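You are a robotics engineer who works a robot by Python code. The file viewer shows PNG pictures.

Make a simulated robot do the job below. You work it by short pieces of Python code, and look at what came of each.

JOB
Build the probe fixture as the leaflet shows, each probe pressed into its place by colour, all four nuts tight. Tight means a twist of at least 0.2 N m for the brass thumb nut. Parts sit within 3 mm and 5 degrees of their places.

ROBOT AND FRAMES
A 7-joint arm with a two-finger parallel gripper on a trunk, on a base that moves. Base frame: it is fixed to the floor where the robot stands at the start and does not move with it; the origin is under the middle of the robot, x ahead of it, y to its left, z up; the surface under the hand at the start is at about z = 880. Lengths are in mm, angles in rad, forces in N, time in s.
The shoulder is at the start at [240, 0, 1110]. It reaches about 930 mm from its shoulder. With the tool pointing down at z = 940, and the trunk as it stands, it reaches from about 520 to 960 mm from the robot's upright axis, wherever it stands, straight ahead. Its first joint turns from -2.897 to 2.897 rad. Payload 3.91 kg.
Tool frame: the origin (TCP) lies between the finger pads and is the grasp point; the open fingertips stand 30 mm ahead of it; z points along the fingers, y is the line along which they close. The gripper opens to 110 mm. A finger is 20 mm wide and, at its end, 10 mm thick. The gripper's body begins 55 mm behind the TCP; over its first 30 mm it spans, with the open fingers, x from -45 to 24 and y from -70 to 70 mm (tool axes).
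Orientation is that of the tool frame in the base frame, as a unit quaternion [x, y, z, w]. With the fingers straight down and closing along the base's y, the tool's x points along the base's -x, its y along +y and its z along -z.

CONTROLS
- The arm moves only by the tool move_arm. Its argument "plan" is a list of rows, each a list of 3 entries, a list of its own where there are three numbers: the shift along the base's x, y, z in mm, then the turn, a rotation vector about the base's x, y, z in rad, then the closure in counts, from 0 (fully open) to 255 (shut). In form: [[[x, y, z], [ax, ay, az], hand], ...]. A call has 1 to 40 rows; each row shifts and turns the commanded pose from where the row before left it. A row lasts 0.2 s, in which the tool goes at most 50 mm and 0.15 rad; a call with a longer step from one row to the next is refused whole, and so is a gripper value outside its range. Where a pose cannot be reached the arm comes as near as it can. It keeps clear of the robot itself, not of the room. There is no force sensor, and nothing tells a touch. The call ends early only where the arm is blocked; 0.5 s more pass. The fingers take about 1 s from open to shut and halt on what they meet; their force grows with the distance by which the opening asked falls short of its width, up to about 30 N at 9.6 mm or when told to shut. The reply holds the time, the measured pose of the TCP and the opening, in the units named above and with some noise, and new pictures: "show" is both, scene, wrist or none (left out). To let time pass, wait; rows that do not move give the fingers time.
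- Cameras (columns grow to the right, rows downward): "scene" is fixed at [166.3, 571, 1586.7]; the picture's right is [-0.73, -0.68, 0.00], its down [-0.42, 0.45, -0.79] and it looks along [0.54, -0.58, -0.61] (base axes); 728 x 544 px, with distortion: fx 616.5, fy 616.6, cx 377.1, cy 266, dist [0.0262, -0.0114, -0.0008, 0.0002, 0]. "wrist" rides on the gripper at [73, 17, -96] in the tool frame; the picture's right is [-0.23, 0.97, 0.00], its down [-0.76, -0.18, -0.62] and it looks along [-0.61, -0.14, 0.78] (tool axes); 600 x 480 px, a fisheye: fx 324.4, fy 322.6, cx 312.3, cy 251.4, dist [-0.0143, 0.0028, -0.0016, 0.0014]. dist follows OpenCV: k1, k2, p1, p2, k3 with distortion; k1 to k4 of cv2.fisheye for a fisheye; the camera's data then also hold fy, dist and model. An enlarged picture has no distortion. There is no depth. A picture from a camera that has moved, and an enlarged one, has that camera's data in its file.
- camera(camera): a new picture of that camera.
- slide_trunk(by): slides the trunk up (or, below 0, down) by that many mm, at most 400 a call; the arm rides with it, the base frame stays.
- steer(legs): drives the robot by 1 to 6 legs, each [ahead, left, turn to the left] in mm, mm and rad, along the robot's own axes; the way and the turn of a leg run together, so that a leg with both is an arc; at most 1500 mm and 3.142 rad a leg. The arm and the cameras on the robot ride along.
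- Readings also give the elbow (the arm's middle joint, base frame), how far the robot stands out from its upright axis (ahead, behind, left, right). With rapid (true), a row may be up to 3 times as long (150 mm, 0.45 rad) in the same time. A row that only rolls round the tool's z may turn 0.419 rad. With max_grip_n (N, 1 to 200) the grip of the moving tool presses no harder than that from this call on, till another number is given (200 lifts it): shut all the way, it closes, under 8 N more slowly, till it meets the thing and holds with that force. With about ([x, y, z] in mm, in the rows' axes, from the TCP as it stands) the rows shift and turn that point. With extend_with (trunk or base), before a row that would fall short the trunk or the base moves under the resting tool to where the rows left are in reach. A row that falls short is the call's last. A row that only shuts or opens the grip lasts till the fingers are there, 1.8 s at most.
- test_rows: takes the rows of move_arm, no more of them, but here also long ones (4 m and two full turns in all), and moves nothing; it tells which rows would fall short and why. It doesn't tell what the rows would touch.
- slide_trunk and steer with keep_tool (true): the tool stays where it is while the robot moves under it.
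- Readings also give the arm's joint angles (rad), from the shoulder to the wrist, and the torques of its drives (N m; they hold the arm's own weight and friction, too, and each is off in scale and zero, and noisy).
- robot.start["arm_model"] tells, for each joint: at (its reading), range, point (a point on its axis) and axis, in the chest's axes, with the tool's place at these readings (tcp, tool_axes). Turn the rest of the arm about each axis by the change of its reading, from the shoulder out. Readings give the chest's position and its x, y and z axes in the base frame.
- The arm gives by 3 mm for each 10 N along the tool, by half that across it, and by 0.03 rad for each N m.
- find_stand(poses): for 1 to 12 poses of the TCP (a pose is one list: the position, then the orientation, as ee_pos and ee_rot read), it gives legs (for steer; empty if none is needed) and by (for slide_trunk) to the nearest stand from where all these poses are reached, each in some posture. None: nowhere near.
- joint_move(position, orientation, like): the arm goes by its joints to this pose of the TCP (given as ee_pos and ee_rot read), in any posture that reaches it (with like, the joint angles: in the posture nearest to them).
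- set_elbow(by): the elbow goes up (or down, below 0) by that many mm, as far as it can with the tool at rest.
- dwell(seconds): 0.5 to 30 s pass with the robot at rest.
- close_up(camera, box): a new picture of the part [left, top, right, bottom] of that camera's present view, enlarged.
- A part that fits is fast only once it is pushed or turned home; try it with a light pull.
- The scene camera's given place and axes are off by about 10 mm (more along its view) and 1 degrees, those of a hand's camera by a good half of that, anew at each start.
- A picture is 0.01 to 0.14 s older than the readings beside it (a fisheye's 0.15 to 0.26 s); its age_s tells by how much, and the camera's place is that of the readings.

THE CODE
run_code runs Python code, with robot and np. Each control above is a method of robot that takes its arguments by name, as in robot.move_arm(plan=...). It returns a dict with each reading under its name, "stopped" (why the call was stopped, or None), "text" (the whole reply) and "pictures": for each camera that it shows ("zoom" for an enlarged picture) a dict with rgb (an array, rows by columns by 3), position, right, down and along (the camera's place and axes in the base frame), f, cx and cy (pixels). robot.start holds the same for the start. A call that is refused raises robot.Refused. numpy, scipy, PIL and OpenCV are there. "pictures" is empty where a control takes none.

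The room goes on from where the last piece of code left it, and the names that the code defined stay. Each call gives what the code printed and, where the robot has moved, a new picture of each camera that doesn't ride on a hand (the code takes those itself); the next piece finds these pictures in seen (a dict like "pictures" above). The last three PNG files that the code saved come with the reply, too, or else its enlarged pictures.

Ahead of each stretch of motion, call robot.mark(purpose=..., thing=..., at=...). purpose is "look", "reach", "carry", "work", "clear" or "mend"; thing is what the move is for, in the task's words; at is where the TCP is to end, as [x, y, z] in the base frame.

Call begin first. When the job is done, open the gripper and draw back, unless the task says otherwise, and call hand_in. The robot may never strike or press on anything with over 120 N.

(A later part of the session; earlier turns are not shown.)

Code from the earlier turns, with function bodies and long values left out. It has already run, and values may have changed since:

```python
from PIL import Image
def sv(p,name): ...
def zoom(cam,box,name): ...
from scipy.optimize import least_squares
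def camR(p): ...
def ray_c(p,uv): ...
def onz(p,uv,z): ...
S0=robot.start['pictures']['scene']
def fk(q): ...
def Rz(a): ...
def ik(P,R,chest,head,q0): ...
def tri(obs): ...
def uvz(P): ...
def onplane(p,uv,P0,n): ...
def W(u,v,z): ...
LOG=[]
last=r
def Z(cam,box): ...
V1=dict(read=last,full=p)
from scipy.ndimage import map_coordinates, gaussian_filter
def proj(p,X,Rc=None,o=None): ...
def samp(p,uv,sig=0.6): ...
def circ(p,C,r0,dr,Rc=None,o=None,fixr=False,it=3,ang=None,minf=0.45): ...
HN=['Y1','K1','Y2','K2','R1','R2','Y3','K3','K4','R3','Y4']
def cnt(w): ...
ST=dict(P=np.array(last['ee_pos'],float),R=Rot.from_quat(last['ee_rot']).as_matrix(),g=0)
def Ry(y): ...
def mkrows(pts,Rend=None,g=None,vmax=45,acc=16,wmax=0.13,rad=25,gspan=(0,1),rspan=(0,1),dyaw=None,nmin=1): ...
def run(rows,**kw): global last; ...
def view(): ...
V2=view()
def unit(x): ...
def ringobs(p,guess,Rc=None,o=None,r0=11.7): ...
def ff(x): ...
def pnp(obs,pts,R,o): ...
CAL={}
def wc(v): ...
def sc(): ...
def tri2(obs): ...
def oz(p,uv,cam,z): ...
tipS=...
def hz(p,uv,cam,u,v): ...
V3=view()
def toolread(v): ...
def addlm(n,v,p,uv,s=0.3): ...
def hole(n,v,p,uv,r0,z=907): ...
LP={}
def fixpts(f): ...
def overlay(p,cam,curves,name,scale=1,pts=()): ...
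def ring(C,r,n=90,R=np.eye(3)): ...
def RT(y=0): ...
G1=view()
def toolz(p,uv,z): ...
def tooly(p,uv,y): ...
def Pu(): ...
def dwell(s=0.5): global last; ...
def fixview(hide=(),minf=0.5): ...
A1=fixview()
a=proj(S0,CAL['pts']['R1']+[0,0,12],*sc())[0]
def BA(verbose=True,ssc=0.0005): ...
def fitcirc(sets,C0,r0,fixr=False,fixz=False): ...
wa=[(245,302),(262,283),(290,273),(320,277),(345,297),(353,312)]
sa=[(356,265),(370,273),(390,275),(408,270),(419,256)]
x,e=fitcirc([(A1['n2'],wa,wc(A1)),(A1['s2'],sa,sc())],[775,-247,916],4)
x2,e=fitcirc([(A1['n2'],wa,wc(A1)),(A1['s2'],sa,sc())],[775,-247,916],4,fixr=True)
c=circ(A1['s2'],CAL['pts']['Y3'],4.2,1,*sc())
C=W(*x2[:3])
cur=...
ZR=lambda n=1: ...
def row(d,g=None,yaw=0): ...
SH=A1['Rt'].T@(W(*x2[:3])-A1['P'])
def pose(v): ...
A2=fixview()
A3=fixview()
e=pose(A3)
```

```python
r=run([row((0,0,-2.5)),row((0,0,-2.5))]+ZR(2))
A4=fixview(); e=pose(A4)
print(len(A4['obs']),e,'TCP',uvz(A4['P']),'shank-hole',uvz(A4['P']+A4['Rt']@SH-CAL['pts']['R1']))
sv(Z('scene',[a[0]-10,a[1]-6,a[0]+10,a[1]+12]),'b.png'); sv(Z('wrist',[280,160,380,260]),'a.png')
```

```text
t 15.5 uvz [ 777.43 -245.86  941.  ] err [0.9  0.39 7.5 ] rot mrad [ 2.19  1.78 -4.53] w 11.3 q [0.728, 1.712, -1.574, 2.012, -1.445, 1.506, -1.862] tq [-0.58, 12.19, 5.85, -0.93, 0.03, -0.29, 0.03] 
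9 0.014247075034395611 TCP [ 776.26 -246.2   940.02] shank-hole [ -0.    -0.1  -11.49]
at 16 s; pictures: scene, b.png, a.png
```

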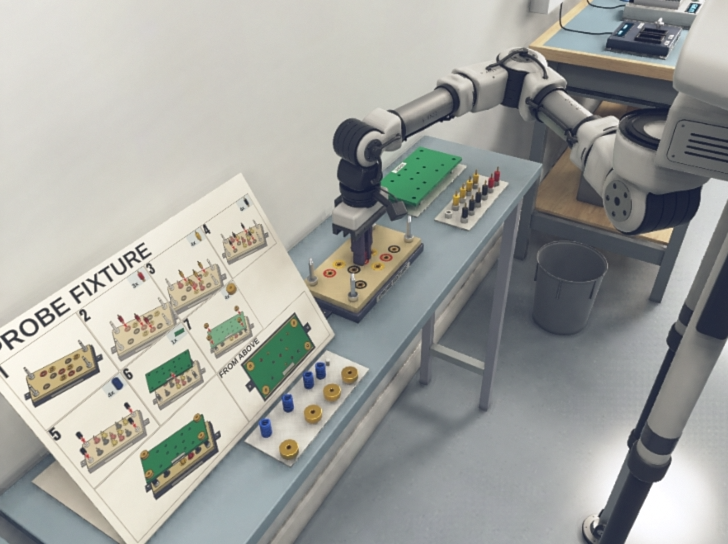

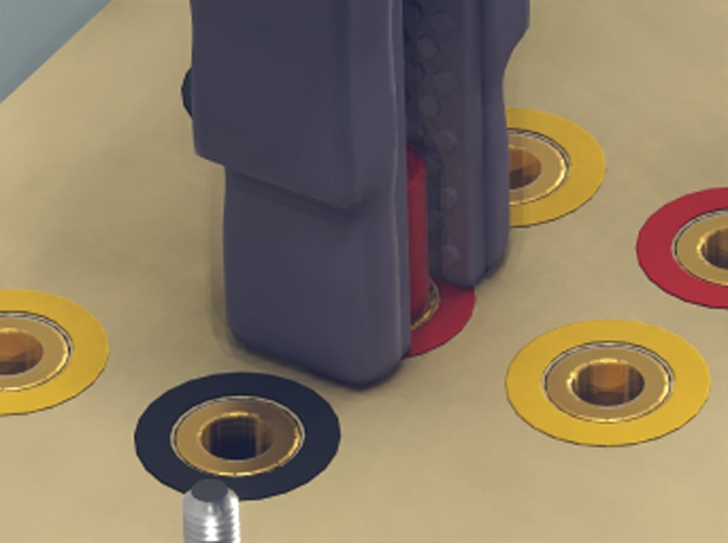

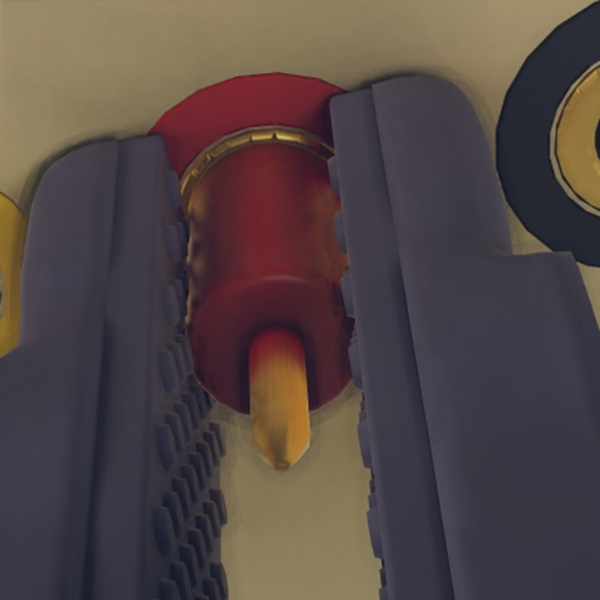

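```python
def meas(tag=''):
    v=fixview(); e=pose(v); print(tag,len(v['obs']),round(e,3),'TCP',uvz(v['P']),'cmd',Pu(),'diff',uvz(v['P'])-Pu()); return v
r=run([row((0,0,-2))]+ZR(2)); A5=meas('press'); n5=Z('wrist',[280,160,380,260]); sv(n5,'a.png')
r=run([row((0,0,5)),row((0,0,3.8))]+ZR(2)); A6=meas('pull'); n6=Z('wrist',[280,160,380,260]); sv(n6,'b.png')
```

```text
t 16.2 uvz [ 777.33 -245.84  941.  ] err [0.81 0.41 9.5 ] rot mrad [ 3.74 -2.41 -0.55] w 11.3 q [0.728, 1.712, -1.574, 2.012, -1.447, 1.504, -1.862] tq [-0.94, 11.16, 3.94, -0.43, -0.05, -0.34, 0.06] 
press 9 0.019 TCP [ 776.22 -246.18  940.  ] cmd [ 776.52 -246.25  931.5 ] diff [-0.3   0.07  8.5 ]
t 17.1 uvz [ 777.64 -245.8   941.  ] err [1.12 0.44 0.7 ] rot mrad [ 0.63  5.98 -2.55] w 11.3 q [0.726, 1.714, -1.573, 2.011, -1.438, 1.51, -1.864] tq [-0.93, 15.39, 10.67, -2.3, -0.56, -0.52, 0.01] 
pull 9 0.02 TCP [ 776.51 -246.13  940.03] cmd [ 776.52 -246.25  940.3 ] diff [-0.02  0.12 -0.27]
at 17 s; pictures: scene, a.png, b.png
```

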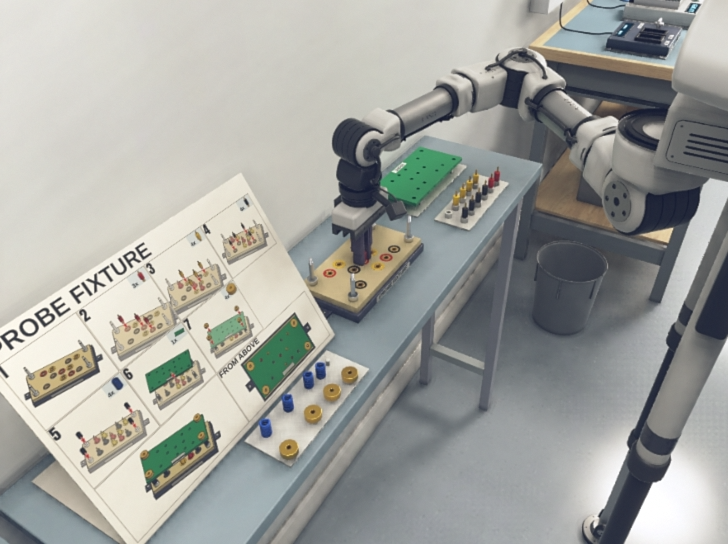

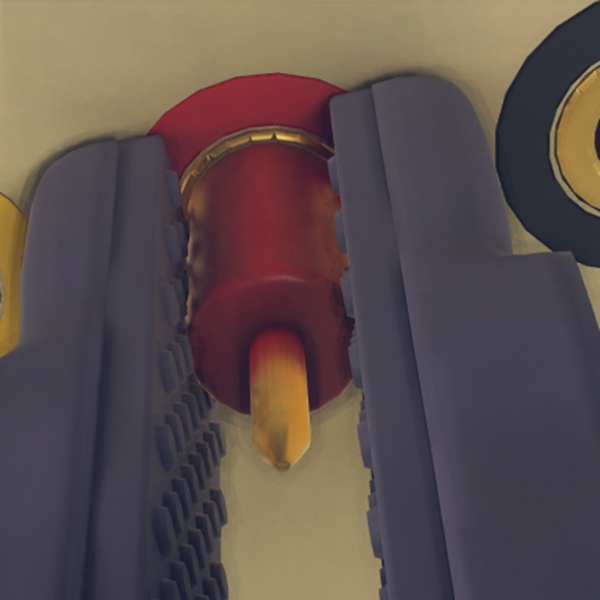

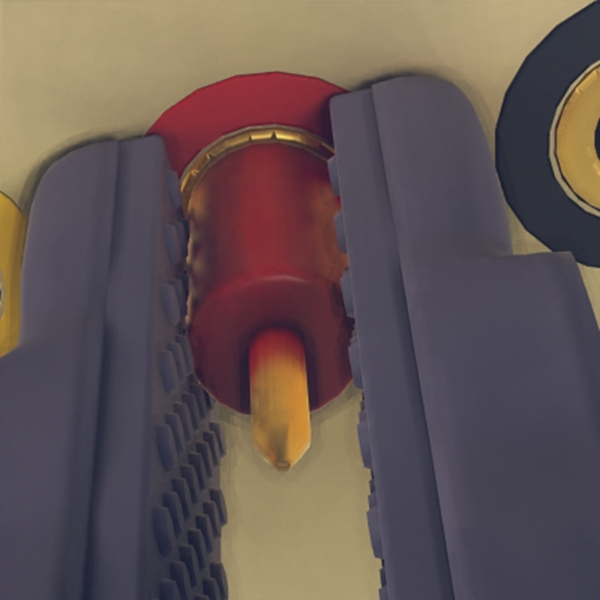

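```python
def toolx(p,uv,x):
    d=ray_c(p,uv)@CAL['R'].T; return CAL['t']+d*((x-CAL['t'][0])/d[:,0])[:,None]
print(toolx(n6,[(331,95),(372,85),(440,77),(478,110),(512,255),(572,253),(598,330)],10))
print(toolx(V2['fr'],[(73,123),(150,114),(205,208),(260,210),(315,290),(350,335),(452,478)],10))
VIEWS=[V1,V2,V3,G1,A1,A2]; BA()
for n in tipS: print(n,uvz(LP[n]))
for l in LOG: print(uvz(l['P']),uvz(np.array(l['r']['ee_pos'])-l['P']))
```

```text
[[10.    6.72 30.1 ]
 [10.    9.88 30.27]
 [10.   14.94 29.11]
 [10.   17.03 22.51]
 [10.   16.8   1.87]
 [10.   20.39  0.67]
 [10.   20.51 -8.37]]
[[ 10.    30.88  30.04]
 [ 10.    39.89  27.86]
 [ 10.    39.65   3.09]
 [ 10.    44.45   0.49]
 [ 10.    44.43 -15.21]
 [ 10.    44.72 -22.72]
 [ 10.    44.88 -41.47]]
mount [-3.25 -7.69  3.49] [  71.74   11.41 -101.19] sd [1.09 1.36 1.33] [0.28 0.21 0.44] 
scene [12.17 -4.71 -0.03] [  7.31 -13.3    6.07] 
fix [ 775.35 -246.1   909.49] -2.0052304513973627 scale 0.9999863391525254 0.0004852260576732392 sd [0.36 0.23 0.49] 1.6164821680816608 fg [9.84 1.04] rms 0.6503868869114802
   view [-0.73 -0.65  0.64] [-0.18 -0.41  1.05]
   view [-0.13 -2.27 -0.79] [0.71 1.87 1.93]
   view [-0.4  -2.54  0.65] [-0.84  1.71  1.22]
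   view [-0.   -0.08  0.16] [-0.49  0.13 -0.04]
   view [-0.06  0.39  0.31] [ 0.43 -0.09 -0.04]
   view [-0.48  0.3   0.71] [ 0.04 -0.02 -0.  ]
r1 [ 718.05 -490.78  930.02]
y1 [ 717.96 -525.07  929.74]
y2 [ 717.66 -558.96  929.96]
y3 [ 717.44 -592.99  929.9 ]
y4 [ 716.95 -626.38  930.36]
k1 [ 681.81 -490.76  930.26]
k2 [ 681.54 -524.63  930.38]
k3 [ 681.36 -558.55  930.34]
k4 [ 681.21 -592.68  930.  ]
r2 [ 681.27 -626.49  930.36]
r3 [ 681.37 -661.21  929.91]
[ 745. -255. 1035.] [-0.36  0.32  1.9 ]
[ 717. -492.  972.] [-0.02  0.09  2.2 ]
[ 718.76 -492.53  926.92] [0.47 1.04 0.18]
[ 775.72 -247.35  956.  ] [-0.6   0.36  1.4 ]
[ 776.67 -246.05  951.5 ] [-0.15  0.28  1.7 ]
[ 776.52 -246.25  938.5 ] [ 0.44 -0.33  4.7 ]
[ 776.52 -246.25  933.5 ] [0.9  0.39 7.5 ]
[ 776.52 -246.25  931.5 ] [0.81 0.41 9.5 ]
[ 776.52 -246.25  940.3 ] [1.12 0.44 0.7 ]
at 17 s; pictures: none, as the robot has not moved
```

```python
RACK={'r1':(718.0,-490.8),'y1':(717.9,-524.8),'y2':(717.7,-558.8),'y3':(717.5,-592.8),'y4':(717.3,-626.7),'k1':(681.8,-490.7),'k2':(681.6,-524.7),'k3':(681.4,-558.6),'k4':(681.3,-592.6),'r2':(681.3,-626.6),'r3':(681.2,-660.8)}
GO=cnt(19.3)
def fetch(n,top=1008):
    c=Pu(); u,v=RACK[n]; v-=0.5
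    robot.mark(purpose='clear',thing='probe',at=W(c[0],c[1],top).tolist())
    run([row((0,0,-1.5)),row((0,0,0),g=GO)])
    robot.mark(purpose='reach',thing={'r':'red','y':'yellow','k':'black'}[n[0]]+' probe',at=W(u,v,931.5).tolist())
    rows=mkrows([W(c[0],c[1],top),W(u,v,top),W(u,v,930.5)],rad=[30,38],acc=14)
    run(rows+ZR(1)+[row((0,0,0),g=255)]+ZR(1))
    G=view(); G['P'],G['Rt']=toolread(G); G['near']=Z('wrist',[280,160,380,260]); return G
print(robot.test_rows(plan=mkrows([W(776,-246,1008),W(681,-627,1008),W(681,-627,930.5)]))['text'])
G2=fetch('r2'); sv(G2['near'],'a.png'); sv(G2['full'],'b.png')
sv(Z('scene',[340,235,400,280]),'c.png')
```

```text
every row is in reach
t 18.0 uvz [ 776.53 -246.68  941.6 ] err [ 0.   -0.44  2.8 ] rot mrad [ 1.97 -0.21 -2.54] w 19.4 q [0.731, 1.714, -1.573, 2.014, -1.445, 1.503, -1.864] tq [-0.76, 15.03, 9.63, -1.08, -0.05, -0.12, 0.06] 
t 22.5 uvz [ 678.34 -626.13  932.  ] err [-2.96  0.97  1.5 ] rot mrad [-0.23 -1.98 -0.56] w 19.6 q [1.719, 1.548, -1.489, 2.11, -1.55, 1.648, -2.752] tq [-0.28, 14.11, 9.23, 0.16, -0.01, -0.13, 0.06]
at 23 s; pictures: scene, a.png, b.png, c.png
```

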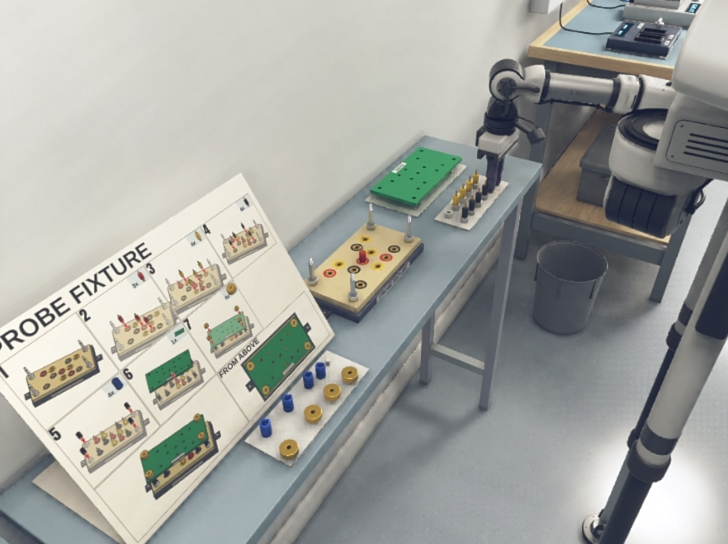

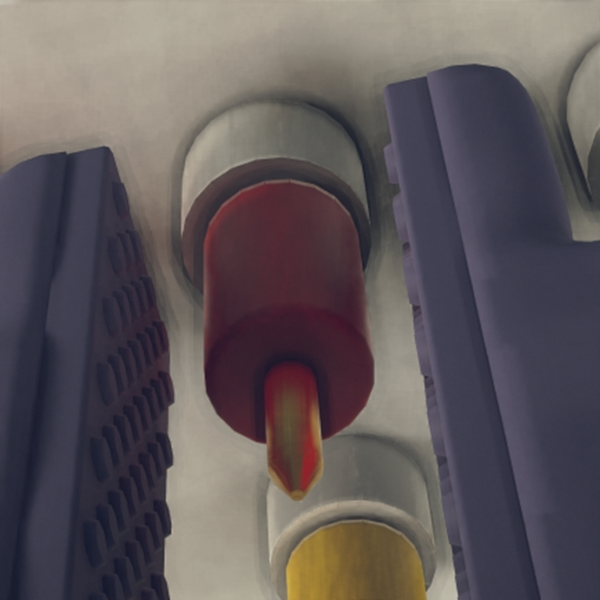

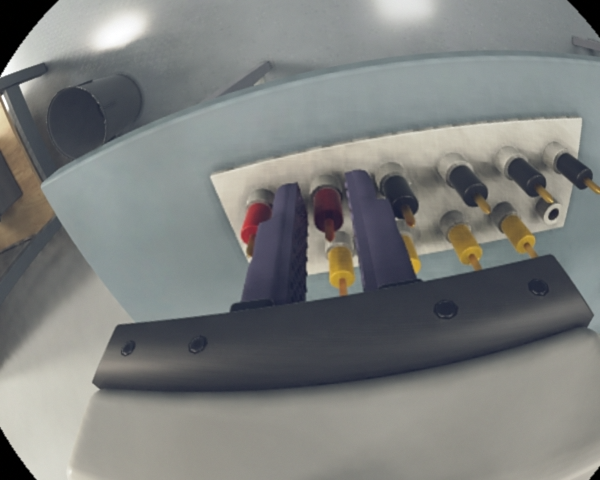

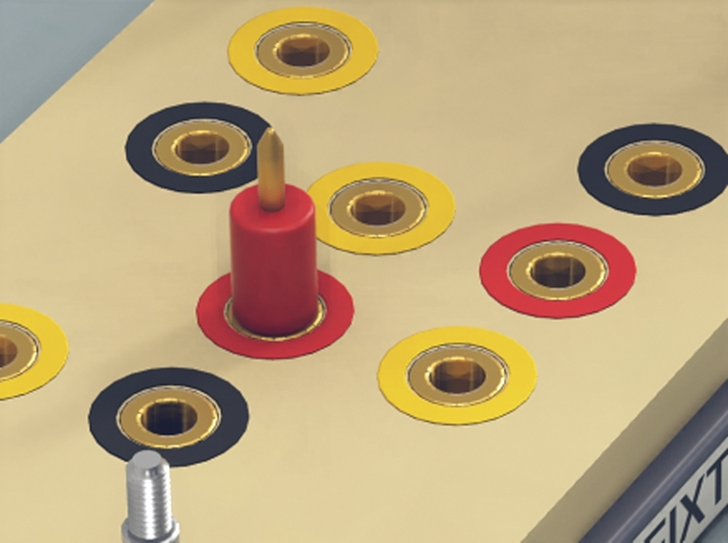

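```python
print(toolz(G2['near'],[(297,497)],2.0),last['text'])
def seq(*items):
    "items: (du,dv,dz) shift, ('g',n) grip-only row, int n = n rows at rest; the grip value carries on"
    g=ST['g']; out=[]
    for it in items:
        if isinstance(it,int): out+=[[[0,0,0],[0,0,0],g] for _ in range(it)]
        elif isinstance(it,list): out+=it; g=it[-1][2]
        elif it[0]=='g': g=it[1]; out.append([[0,0,0],[0,0,0],g])
        else: out.append([W(*it[:3]).tolist(),[0,0,float(it[3]) if len(it)>3 else 0.],g])
    return out
run(seq((2.5,-0.3,0),('g',255),1))
G2=view(); G2['P'],G2['Rt']=toolread(G2); G2['near']=Z('wrist',[280,160,380,260]); sv(G2['near'],'a.png')
```

```text
[[-5.76 -0.22  2.  ]] clock: 22.5
ee_pos: [797.7, -464.6, 932.0]
ee_rot: [-0.109, 0.994, 0.0, 0.002]
gripper_width: 19.6
joint angles: [1.719, 1.548, -1.489, 2.11, -1.55, 1.648, -2.752]
joint torques: [-0.28, 14.11, 9.23, 0.16, -0.01, -0.13, 0.06]
elbow: [479.5, -639.3, 1106.7]
joints allow a turn about the tool's z of: [5.76, -0.175]
trunk travel left (down, up): [-625.0, 57.0]
robot x, y, heading: [189.3, -334.3, 0.218]
stands out: [615.0, 340.0, 340.0, 423.0]
chest position: [323.9, -305.2, 1111.5]
chest axes: [[0.9771, 0.2129, 0.0], [-0.2129, 0.9771, 0.0], [0.0, 0.0, 1.0]]
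t 23.6 uvz [ 680.93 -628.75  932.  ] err [-2.87 -1.35  1.5 ] rot mrad [-0.23 -1.98 -0.56] w 11.4 q [1.709, 1.55, -1.491, 2.096, -1.552, 1.648, -2.756] tq [-0.96, 13.95, 9.4, -0.18, 0.01, -0.05, 0.05]
at 24 s; pictures: scene, a.png
```

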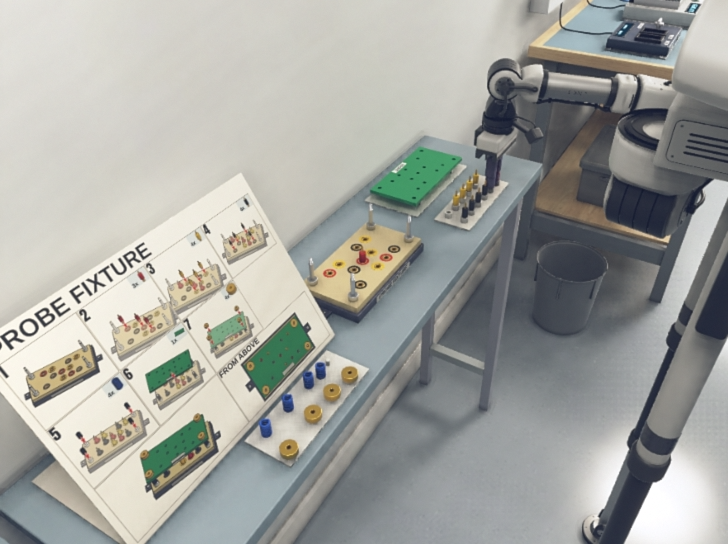

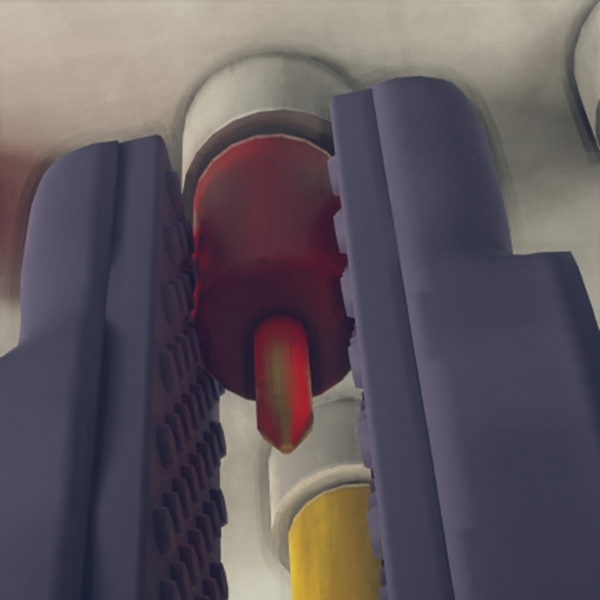

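```python
print(toolz(G2['near'],[(286,450)],2.0))
def carry(hn,name,sh,top=1022,gap=4):
    H=uvz(CAL['pts'][hn]); c=Pu(); T=W(H[0],H[1],H[2]+gap)-RT()@np.array(sh); T=uvz(T)-np.array([-0.2,0,1.6])
    robot.mark(purpose='carry',thing=name,at=W(T[0],T[1],T[2]-gap-10).tolist())
    run(seq(mkrows([W(c[0],c[1],top),W(T[0],T[1],top),W(*T)],rad=[40,45],acc=14),2))
def rimfit(v,sz,C0,r0=4.0,zsig=1.0):
    "lower rim of the shank from the wrist and scene cameras"
    C=np.array(C0,float)
    for dr in (1.6,1.0,0.6):
        sets=[]
        for p,cam,a0,a1 in [(v['near'],wc(v),-50,50),(sz,sc(),-50,75)]:
            d=cam[1]-C; an=np.arctan2(d[1],d[0])+np.radians(np.linspace(a0,a1,25)); D=np.c_[np.cos(an),np.sin(an),0*an]
            k=1 if p is v['near'] else 1.5
            rs=np.linspace(r0-dr*k,r0+dr*k,41); X=C+D[:,None,:]*rs[None,:,None]
            I=samp(p,proj(p,X.reshape(-1,3),*cam),0.8).reshape(len(an),len(rs),3)
            G=gaussian_filter(np.linalg.norm(np.gradient(I,axis=1),axis=2),(0.7,1)); j=G.argmax(1); ok=(j>0)&(j<40)
            sets.append((p,proj(p,X[np.arange(len(an)),j][ok],*cam),cam))
        def f(x): return np.concatenate([(np.linalg.norm(oz(p,uv,cam,x[2])[:,:2]-x[:2],axis=1)-r0)/0.1 for p,uv,cam in sets]+[[(x[2]-C0[2])/zsig*3]])
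        s=least_squares(f,uvz(C),loss='cauchy',f_scale=1.5); C=W(*s.x)
    return C,sets,np.median(np.abs(s.fun))*0.1
def check(hn,sh):
    v=fixview(); e=pose(v); v['near']=Z('wrist',[280,160,380,260]); H=CAL['pts'][hn]
    a=proj(S0,H+[0,0,6],*sc())[0]; sz=Z('scene',[a[0]-10,a[1]-8,a[0]+10,a[1]+8]); v['sz']=sz
    C0=v['P']+v['Rt']@np.array(sh); C,sets,m=rimfit(v,sz,C0); v['C']=C; v['sh']=v['Rt'].T@(C-v['P'])
    print('rings',len(v['obs']),round(e,3),'TCP',uvz(v['P']),'diff',uvz(v['P'])-Pu(),'shank in tool',v['sh'],'fit',round(m,3),'shank-hole',uvz(C-H))
    ims=[]
    for p,uv,cam in sets:
        c=proj(p,C,*cam)[0]; s=110 if p is v['near'] else 73
        im=overlay(p,cam,[(ring(C,4,60),'cyan'),(ring(H,4.2,60),'white'),(ring(np.r_[C[:2],H[2]],4,30),'lime')],'t.png',scale=3)
        ims.append(im.crop([int(3*(c[0]-s)),int(3*(c[1]-s)),int(3*(c[0]+s)),int(3*(c[1]+s))]).resize((600,600)))
    o=Image.new('RGB',(1200,600)); o.paste(ims[0],(0,0)); o.paste(ims[1],(600,0)); o.save('a.png')
    import os; os.remove('t.png')
    return v
carry('R2','red probe',[-2,0,47])
B=check('R2',[-2,0,47])
```

```text
[[-1.64 -0.15  2.  ]]
t 26.9 uvz [ 742.29 -276.38  960.2 ] err [ 0.9  -0.36  1.31] rot mrad [-0.23 -1.98 -0.56] w 11.4 q [0.853, 1.778, -1.522, 2.145, -1.375, 1.497, -1.854] tq [-0.14, 13.32, 8.74, -1.47, -0.05, -0.19, -0.02] 
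rings 7 0.028 TCP [ 741.95 -275.51  961.25] diff [0.55 0.52 2.36] shank in tool [-1.36 -0.14 47.31] fit 0.039 shank-hole [0.18 0.45 4.45]
at 27 s; pictures: scene, a.png
```

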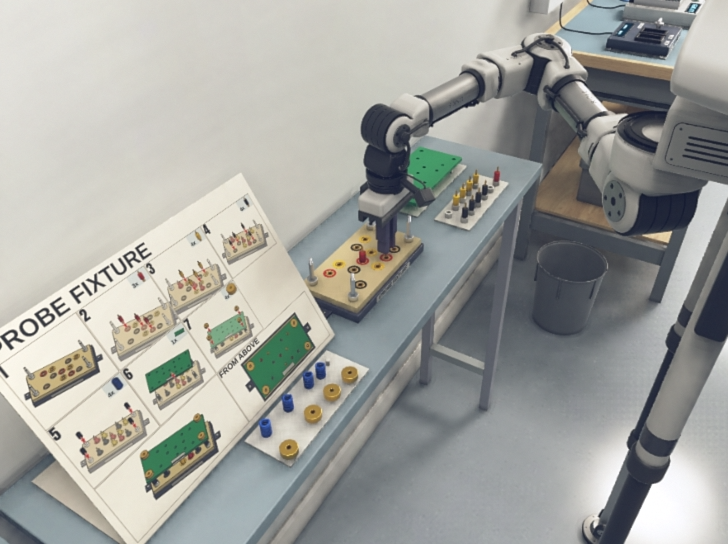

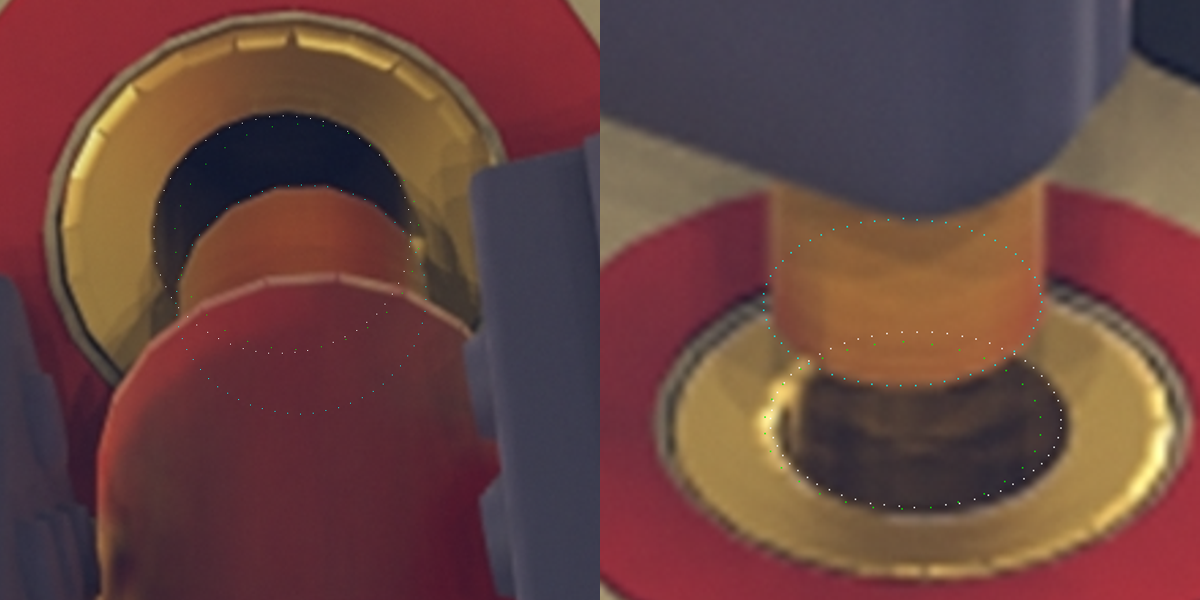

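```python
def insert(hn,v,name,press=6.5):
    d=uvz(CAL['pts'][hn]-v['C']); zs=uvz(v['P'])[2]+d[2]-11.5
    robot.mark(purpose='work',thing=name+', press home',at=(v['P']+W(d[0],d[1],d[2]-11.5)).tolist())
    run(seq((d[0],d[1],d[2]+2.6),(0,0,-2.1),(0,0,-3),(0,0,-4.5),(0,0,-4.5),(0,0,-press*0.6),(0,0,-press*0.4),2))
    a=meas('press'); n=Z('wrist',[280,160,380,260]); dp=uvz(a['P'])[2]-zs
    print('  above the expected seat',round(dp,2))
    if dp>0.8: sv(n,'b.png'); return False
    run(seq((0,0,press-1),(0,0,2.7),2)); b=meas('pull'); n=Z('wrist',[280,160,380,260]); sv(n,'b.png')
    rise=uvz(b['P'])[2]-uvz(a['P'])[2]; print('  rise under pull',round(rise,2)); return rise<0.4
print(insert('R2',B,'red probe'))
```

```text
t 28.8 uvz [ 742.05 -275.61  945.6 ] err [0.84 0.87 9.16] rot mrad [-3.08 -9.72 -4.54] w 11.4 q [0.848, 1.761, -1.559, 2.154, -1.415, 1.477, -1.843] tq [-2.05, 10.25, 3.72, 0.26, 0.42, -0.77, 0.05] 
press 6 0.014 TCP [ 741.82 -275.83  944.68] cmd [ 741.22 -276.48  936.44] diff [0.61 0.65 8.24]
  above the expected seat -0.62
t 29.7 uvz [ 742.13 -275.73  945.6 ] err [0.91 0.75 0.96] rot mrad [ 1.11 -8.16 -2.54] w 11.4 q [0.852, 1.763, -1.553, 2.157, -1.412, 1.477, -1.845] tq [-1.23, 12.88, 9.13, -0.49, 0.64, 0.1, 0.05] 
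pull 6 0.014 TCP [ 741.91 -276.01  944.73] cmd [ 741.22 -276.48  944.64] diff [0.69 0.47 0.09]
  rise under pull 0.05
True
at 30 s; pictures: scene, b.png
```

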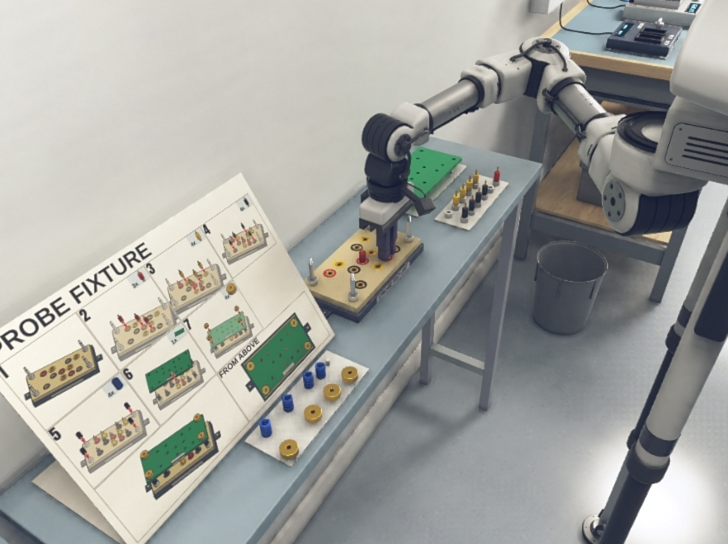

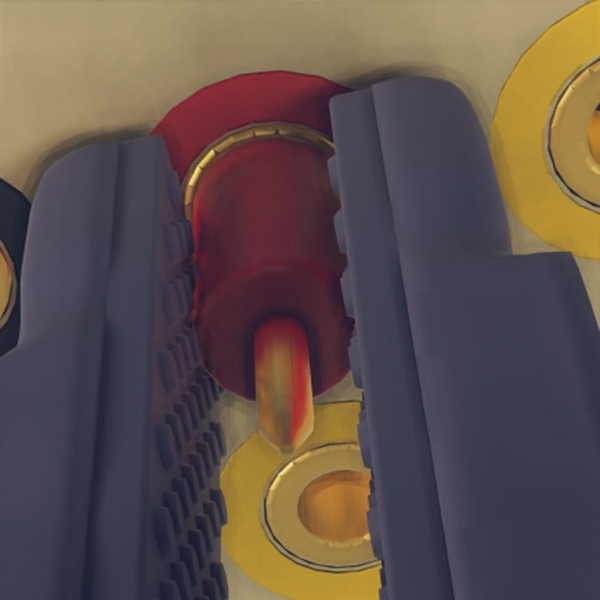

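```python
def fetch(n,top=1008,du=None):
    c=Pu(); u,v=RACK[n]; u+=(0.3+(-491-v)*3.2/136) if du is None else du; v-=0.6
    robot.mark(purpose='clear',thing='probe',at=W(c[0],c[1],top).tolist())
    run(seq((0,0,-1.7),('g',GO)))
    robot.mark(purpose='reach',thing={'r':'red','y':'yellow','k':'black'}[n[0]]+' probe',at=W(*RACK[n],931.5).tolist())
    run(seq(mkrows([W(c[0],c[1],top),W(u,v,top),W(u,v,930.2)],rad=[30,38],acc=14),1,('g',255),1))
    G=view(); G['P'],G['Rt']=toolread(G); G['near']=Z('wrist',[280,160,380,260]); sv(G['near'],'a.png'); return G
def tips(names,box=[335,228,405,285],fn='c.png'):
    z=Z('scene',box); cur=[]; pts=[]
    for n in names:
        H=CAL['pts'][n]; cur+=[(ring(H,6.5,50),'cyan'),(ring(H+[0,0,18],6.5,50),'cyan')]; pts.append((H+[0,0,33],'lime'))
    overlay(z,sc(),cur,fn,scale=2,pts=pts); return z
G3=fetch('r3'); zt=tips(['R1','R2'],[350,240,400,275])
```

```text
t 30.6 uvz [ 741.66 -277.37  943.8 ] err [ 0.45 -0.89  0.86] rot mrad [-2.22 -1.76 -2.55] w 19.7 q [0.853, 1.761, -1.559, 2.157, -1.408, 1.478, -1.845] tq [-1.1, 13.0, 9.05, -1.38, -0.01, 0.0, 0.02] 
t 34.9 uvz [ 684.58 -662.23  931.3 ] err [-0.92 -0.83  1.1 ] rot mrad [-0.23 -1.98 -0.56] w 11.7 q [1.726, 1.574, -1.503, 2.016, -1.539, 1.627, -2.855] tq [-0.47, 14.63, 9.39, -0.46, -0.14, 0.0, 0.09]
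at 35 s; pictures: scene, a.png, c.png
```

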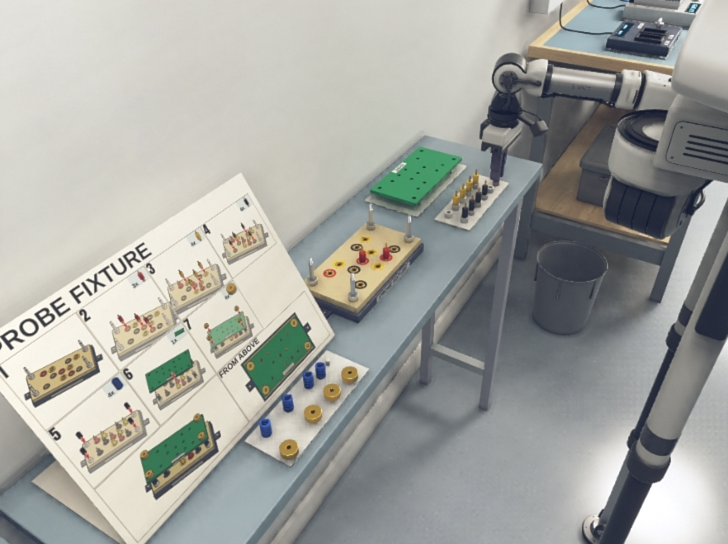

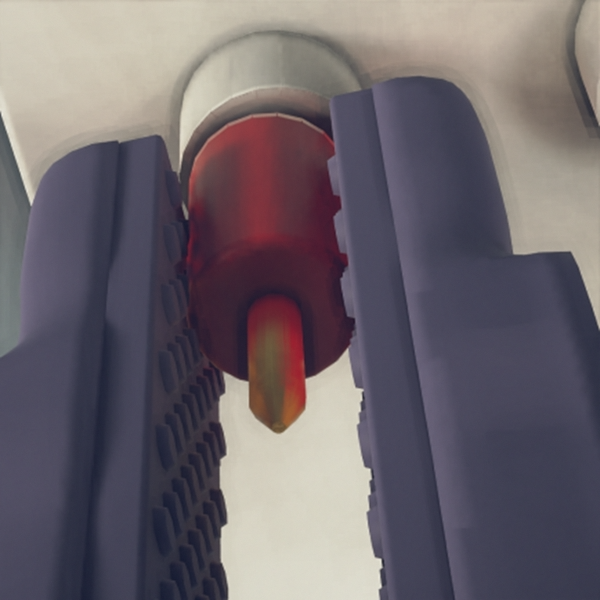

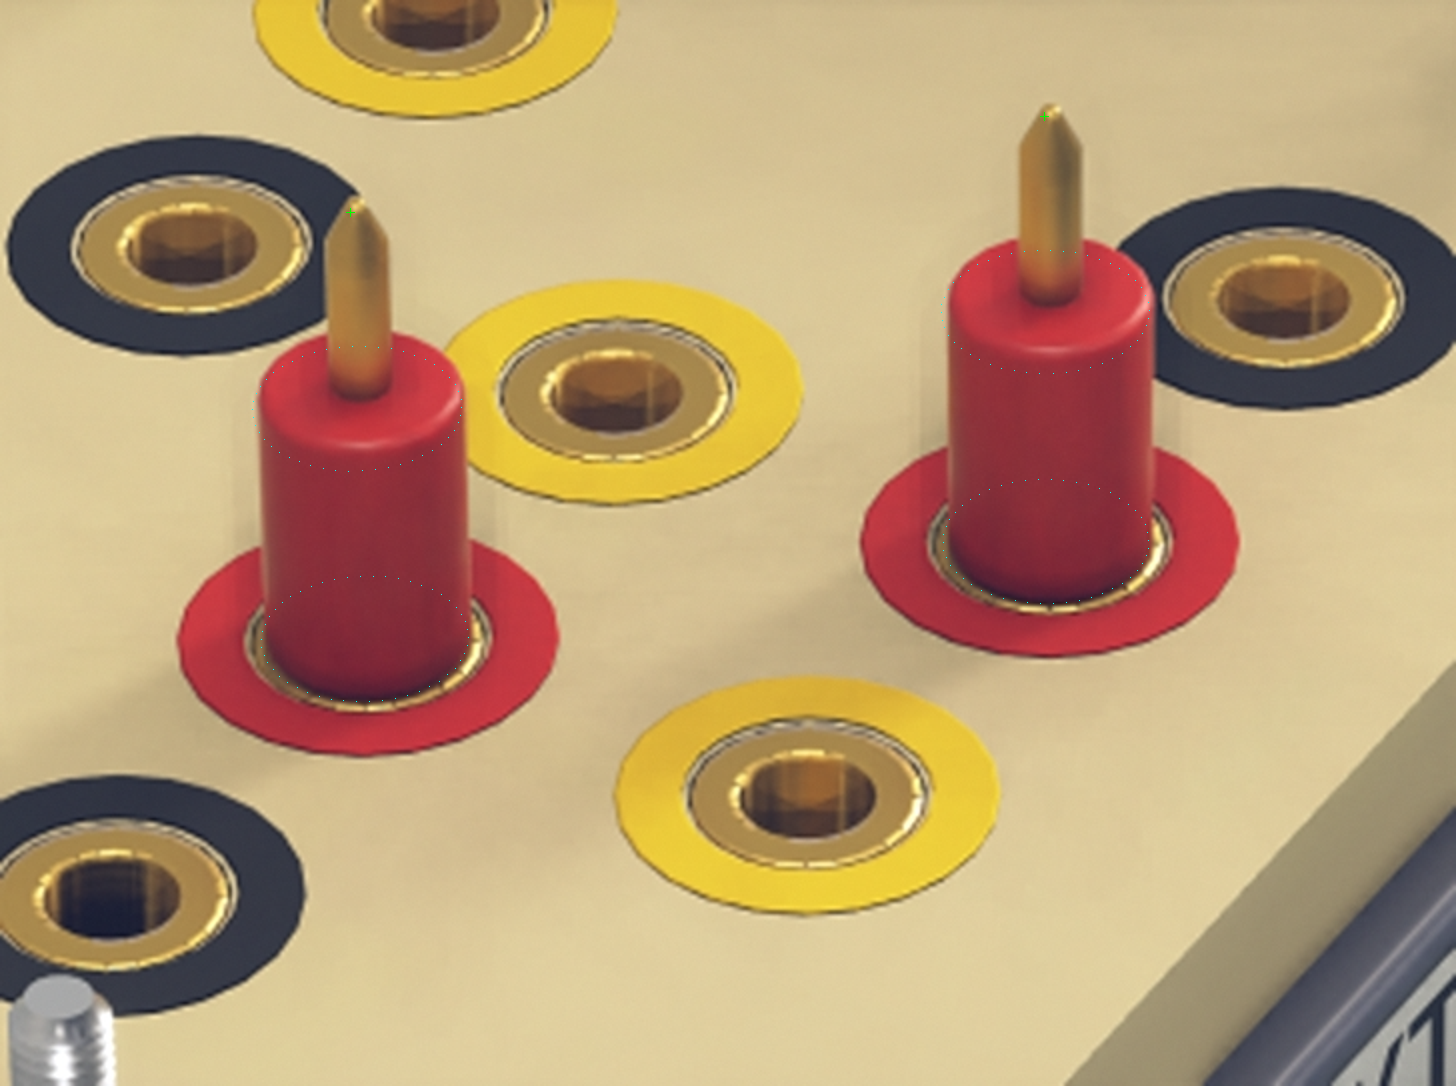

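```python
def align_scene(sz,skip=()):
    "take the small pixel offset of this enlargement from the rings it shows"
    d=[]
    for n in HN:
        H=CAL['pts'][n]; a=proj(sz,H,*sc())[0]
        if n in skip or not(0<a[0]<728 and 0<a[1]<543): continue
        c=circ(sz,H,12,1.5,*sc(),fixr=True,minf=0.5)
        if c is not None and c[3]<0.14: d.append(proj(sz,c[0],*sc())[0]-a)
    if d:
        m=np.median(d,0); sz['cx']+=m[0]; sz['cy']+=m[1]
    return np.array(d)
print(align_scene(zt),align_scene(B['sz']))
def carry(hn,name,sh,top=1022,gap=4):
    H=uvz(CAL['pts'][hn]); c=Pu(); T=W(H[0],H[1],H[2]+gap)-RT()@np.array(sh); T=uvz(T)-np.array([0,0.2,1.6])
    robot.mark(purpose='carry',thing=name,at=W(T[0],T[1],T[2]-gap-10).tolist())
    run(seq(mkrows([W(c[0],c[1],top),W(T[0],T[1],top),W(*T)],rad=[40,45],acc=14),3))
def check(hn,sh):
    v=fixview(); e=pose(v); v['near']=Z('wrist',[280,160,380,260]); H=CAL['pts'][hn]
    a=proj(S0,H+[0,0,6],*sc())[0]; sz=Z('scene',[a[0]-10,a[1]-8,a[0]+10,a[1]+8]); v['sz']=sz; d=align_scene(sz)
    C0=v['P']+v['Rt']@np.array(sh); C,sets,m=rimfit(v,sz,C0); v['C']=C; v['sh']=v['Rt'].T@(C-v['P'])
    print('rings',len(v['obs']),round(e,3),'scene off',d.ravel(),'TCP',uvz(v['P']),'diff',uvz(v['P'])-Pu(),'\nguess',np.array(sh),'shank in tool',v['sh'],'fit',round(m,3),'shank-hole',uvz(C-H))
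    ims=[]
    for p,uv,cam in sets:
        c=proj(p,C,*cam)[0]; s=110 if p is v['near'] else 73
        im=overlay(p,cam,[(ring(C,4,160),'cyan'),(ring(H,4.2,100),'white')],'/tmp/t.png',scale=2)
        ims.append(im.crop([int(2*(c[0]-s)),int(2*(c[1]-s)),int(2*(c[0]+s)),int(2*(c[1]+s))]).resize((440,440)))
    o=Image.new('RGB',(880,440)); o.paste(ims[0],(0,0)); o.paste(ims[1],(440,0)); o.save('a.png')
    return v
def pintip(p):
    "lowest point of the brass pin in the close picture"
    I=gaussian_filter(p['rgb'].astype(float),(1,1,0)); return None
def guess(G,uv):
    zt=G['P'][2]-930.0; t=toolz(G['near'],[uv],zt)[0]; return np.array([t[0]+0.4,-0.12,zt+45.0])
sh=guess(G3,(279,431)); print(sh)
carry('R3','red probe',sh); B=check('R3',sh)
```

```text
[[ 1.5   1.01]
 [ 1.47 -0.06]
 [ 1.39  0.01]
 [ 1.83  0.  ]
 [ 1.34  0.28]
 [ 1.58  0.39]
 [ 1.38  0.3 ]
 [ 1.19 -0.16]] [[1.16 0.04]
 [1.47 0.58]
 [1.41 0.81]
 [1.27 0.83]]
[ 0.91 -0.12 46.3 ]
t 39.0 uvz [ 807.92 -186.35  956.4 ] err [-0.37 -0.11 -1.8 ] rot mrad [-0.45 -3.96 -0.56] w 11.7 q [0.538, 1.773, -1.595, 1.829, -1.386, 1.496, -1.862] tq [-1.02, 15.59, 9.43, -2.01, -0.08, -0.15, 0.11] 
rings 10 0.017 scene off [1.32 0.97 1.43 0.87] TCP [ 808.29 -185.95  956.93] diff [-0.    0.28 -1.27] 
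guess [ 0.91 -0.12 46.3 ] shank in tool [ 1.07  0.11 45.97] fit 0.026 shank-hole [-0.1   0.28  1.46]
at 39 s; pictures: scene, t.png, a.png
```

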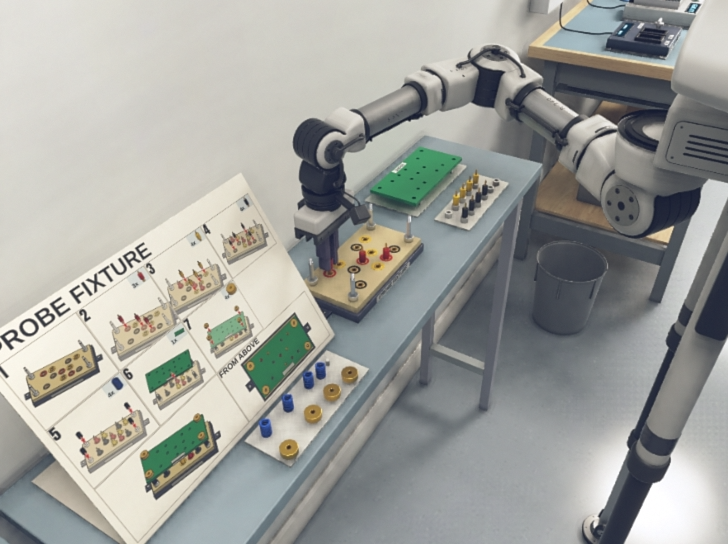

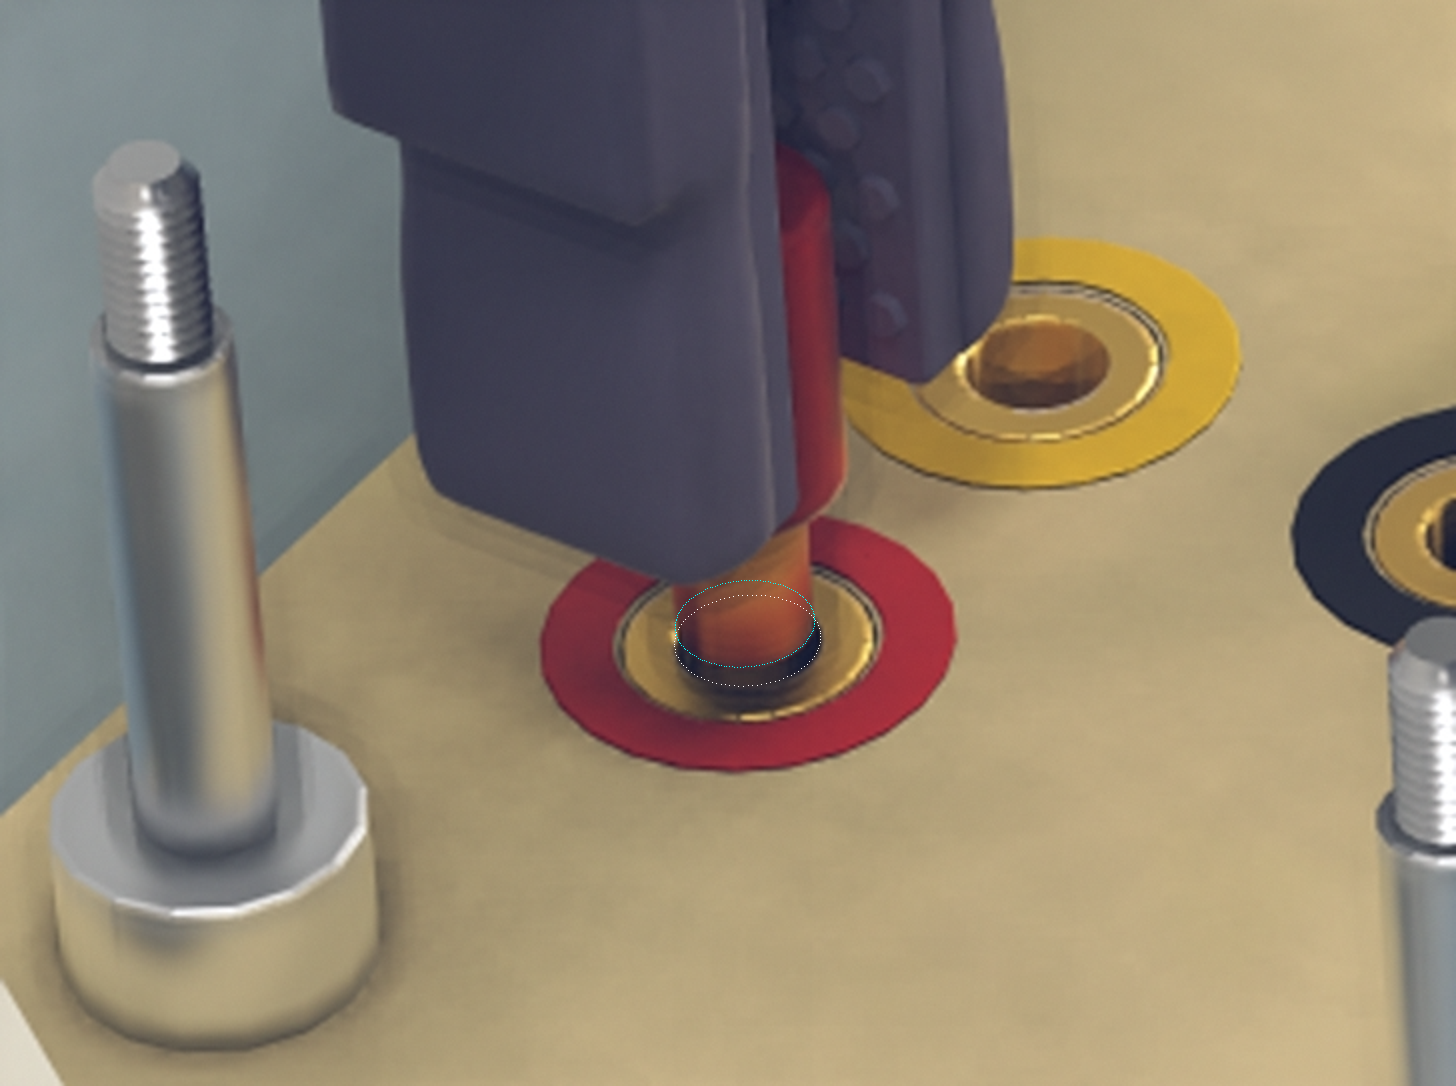

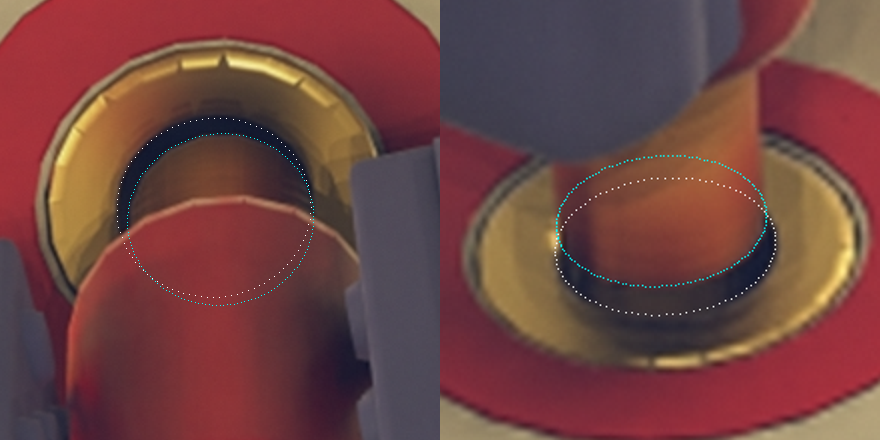

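```python
def insert(hn,v,name,press=6.5):
    d=uvz(CAL['pts'][hn]-v['C']); zs=uvz(v['P'])[2]+d[2]-11.6; gap=-d[2]; z1=-max(0,gap-2.6); z2=-(gap+z1-0.5)
    robot.mark(purpose='work',thing=name+', press home',at=(v['P']+W(d[0],d[1],d[2]-11.6)).tolist())
    run(seq((d[0],d[1],z1),(0,0,z2),(0,0,-3.1),(0,0,-4.5),(0,0,-4.5),(0,0,-press*0.6),(0,0,-press*0.4),2))
    a=meas('press'); n=Z('wrist',[280,160,380,260]); dp=uvz(a['P'])[2]-zs
    print('  above the expected seat',round(dp,2))
    if dp>0.7: sv(n,'b.png'); return False
    run(seq((0,0,press-1),(0,0,2.7),2)); b=meas('pull'); n=Z('wrist',[280,160,380,260]); sv(n,'b.png')
    rise=uvz(b['P'])[2]-uvz(a['P'])[2]; print('  rise under pull',round(rise,2)); return rise<0.4
print(insert('R3',B,'red probe'))
```

```text
t 40.9 uvz [ 808.15 -185.78  944.9 ] err [-0.24  0.73  6.26] rot mrad [ 1.54 -4.18 -2.54] w 11.7 q [0.536, 1.758, -1.616, 1.834, -1.407, 1.478, -1.857] tq [-1.13, 12.35, 5.44, -0.44, 0.05, -0.32, 0.12] 
press 10 0.012 TCP [ 808.17 -186.17  944.54] cmd [ 808.39 -186.51  938.64] diff [-0.22  0.34  5.9 ]
  above the expected seat 0.67
t 41.8 uvz [ 808.27 -185.7   945.1 ] err [-0.12  0.81 -1.74] rot mrad [-4.21 -1.54 -2.55] w 11.7 q [0.536, 1.761, -1.614, 1.834, -1.403, 1.482, -1.855] tq [-1.72, 17.87, 12.4, -1.38, 0.24, -0.46, -0.02] 
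pull 10 0.018 TCP [ 808.29 -186.03  944.62] cmd [ 808.39 -186.51  946.84] diff [-0.09  0.48 -2.22]
  rise under pull 0.08
True
at 42 s; pictures: scene, b.png
```

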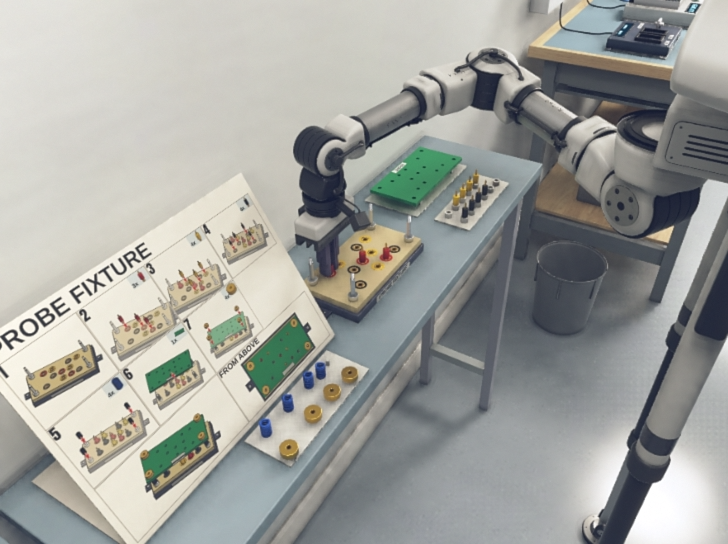

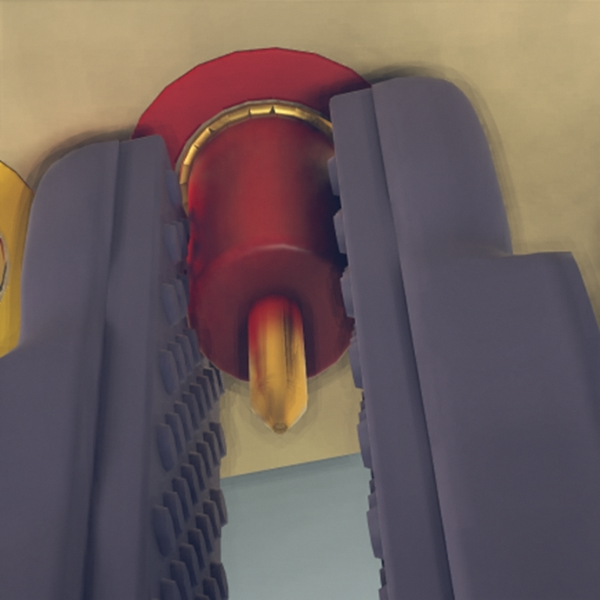

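```python
v=fixview(); pose(v); cam=wc(v)
n=Z('wrist',[280,160,380,260])
def rimheight(p,cam,H,r=6.5):
    "height of the body's lower rim above the socket, assuming it is centred"
    d=cam[1]-H; an=np.arctan2(d[1],d[0])+np.radians(np.linspace(-35,35,29)); D=np.c_[np.cos(an),np.sin(an),0*an]
    hs=np.linspace(-1.5,3,46); out=[]
    for h in hs: out.append(np.nanmean(samp(p,proj(p,H+[0,0,h]+r*D,*cam)),0))
    return hs,np.array(out)
for nm,p,c,H in [('R1',n6,wc(A6),CAL['pts']['R1']),('R3',n,cam,CAL['pts']['R3'])]:
    hs,o=rimheight(p,c,H); print(nm,[(round(h,1),int(x[0]),int(x[1])) for h,x in zip(hs[::2],o[::2])])
print(hz(n6,[(283,469)],wc(A6),*uvz(CAL['pts']['R1'])[:2]),hz(n,[(280,432)],cam,*uvz(CAL['pts']['R3'])[:2]))
z=Z('scene',[318,258,342,280]); sv(z,'a.png')
```

```text
R1 [(np.float64(-1.5), 111, 79), (np.float64(-1.3), 124, 90), (np.float64(-1.1), 134, 100), (np.float64(-0.9), 146, 112), (np.float64(-0.7), 156, 124), (np.float64(-0.5), 155, 125), (np.float64(-0.3), 134, 107), (np.float64(-0.1), 104, 79), (np.float64(0.1), 86, 62), (np.float64(0.3), 86, 60), (np.float64(0.5), 90, 60), (np.float64(0.7), 88, 54), (np.float64(0.9), 84, 45), (np.float64(1.1), 84, 40), (np.float64(1.3), 87, 40), (np.float64(1.5), 90, 40), (np.float64(1.7), 93, 40), (np.float64(1.9), 95, 40), (np.float64(2.1), 97, 40), (np.float64(2.3), 98, 41), (np.float64(2.5), 99, 40), (np.float64(2.7), 99, 40), (np.float64(2.9), 100, 40)]
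R3 [(np.float64(-1.5), 119, 91), (np.float64(-1.3), 131, 102), (np.float64(-1.1), 142, 112), (np.float64(-0.9), 154, 126), (np.float64(-0.7), 162, 135), (np.float64(-0.5), 154, 129), (np.float64(-0.3), 126, 103), (np.float64(-0.1), 96, 73), (np.float64(0.1), 81, 56), (np.float64(0.3), 82, 53), (np.float64(0.5), 84, 49), (np.float64(0.7), 84, 43), (np.float64(0.9), 85, 38), (np.float64(1.1), 88, 36), (np.float64(1.3), 91, 36), (np.float64(1.5), 94, 36), (np.float64(1.7), 96, 37), (np.float64(1.9), 98, 37), (np.float64(2.1), 99, 37), (np.float64(2.3), 100, 38), (np.float64(2.5), 101, 38), (np.float64(2.7), 101, 38), (np.float64(2.9), 102, 38)]
[[944.02  -0.01]] [[943.9    0.03]]
at 42 s; pictures: a.png
```

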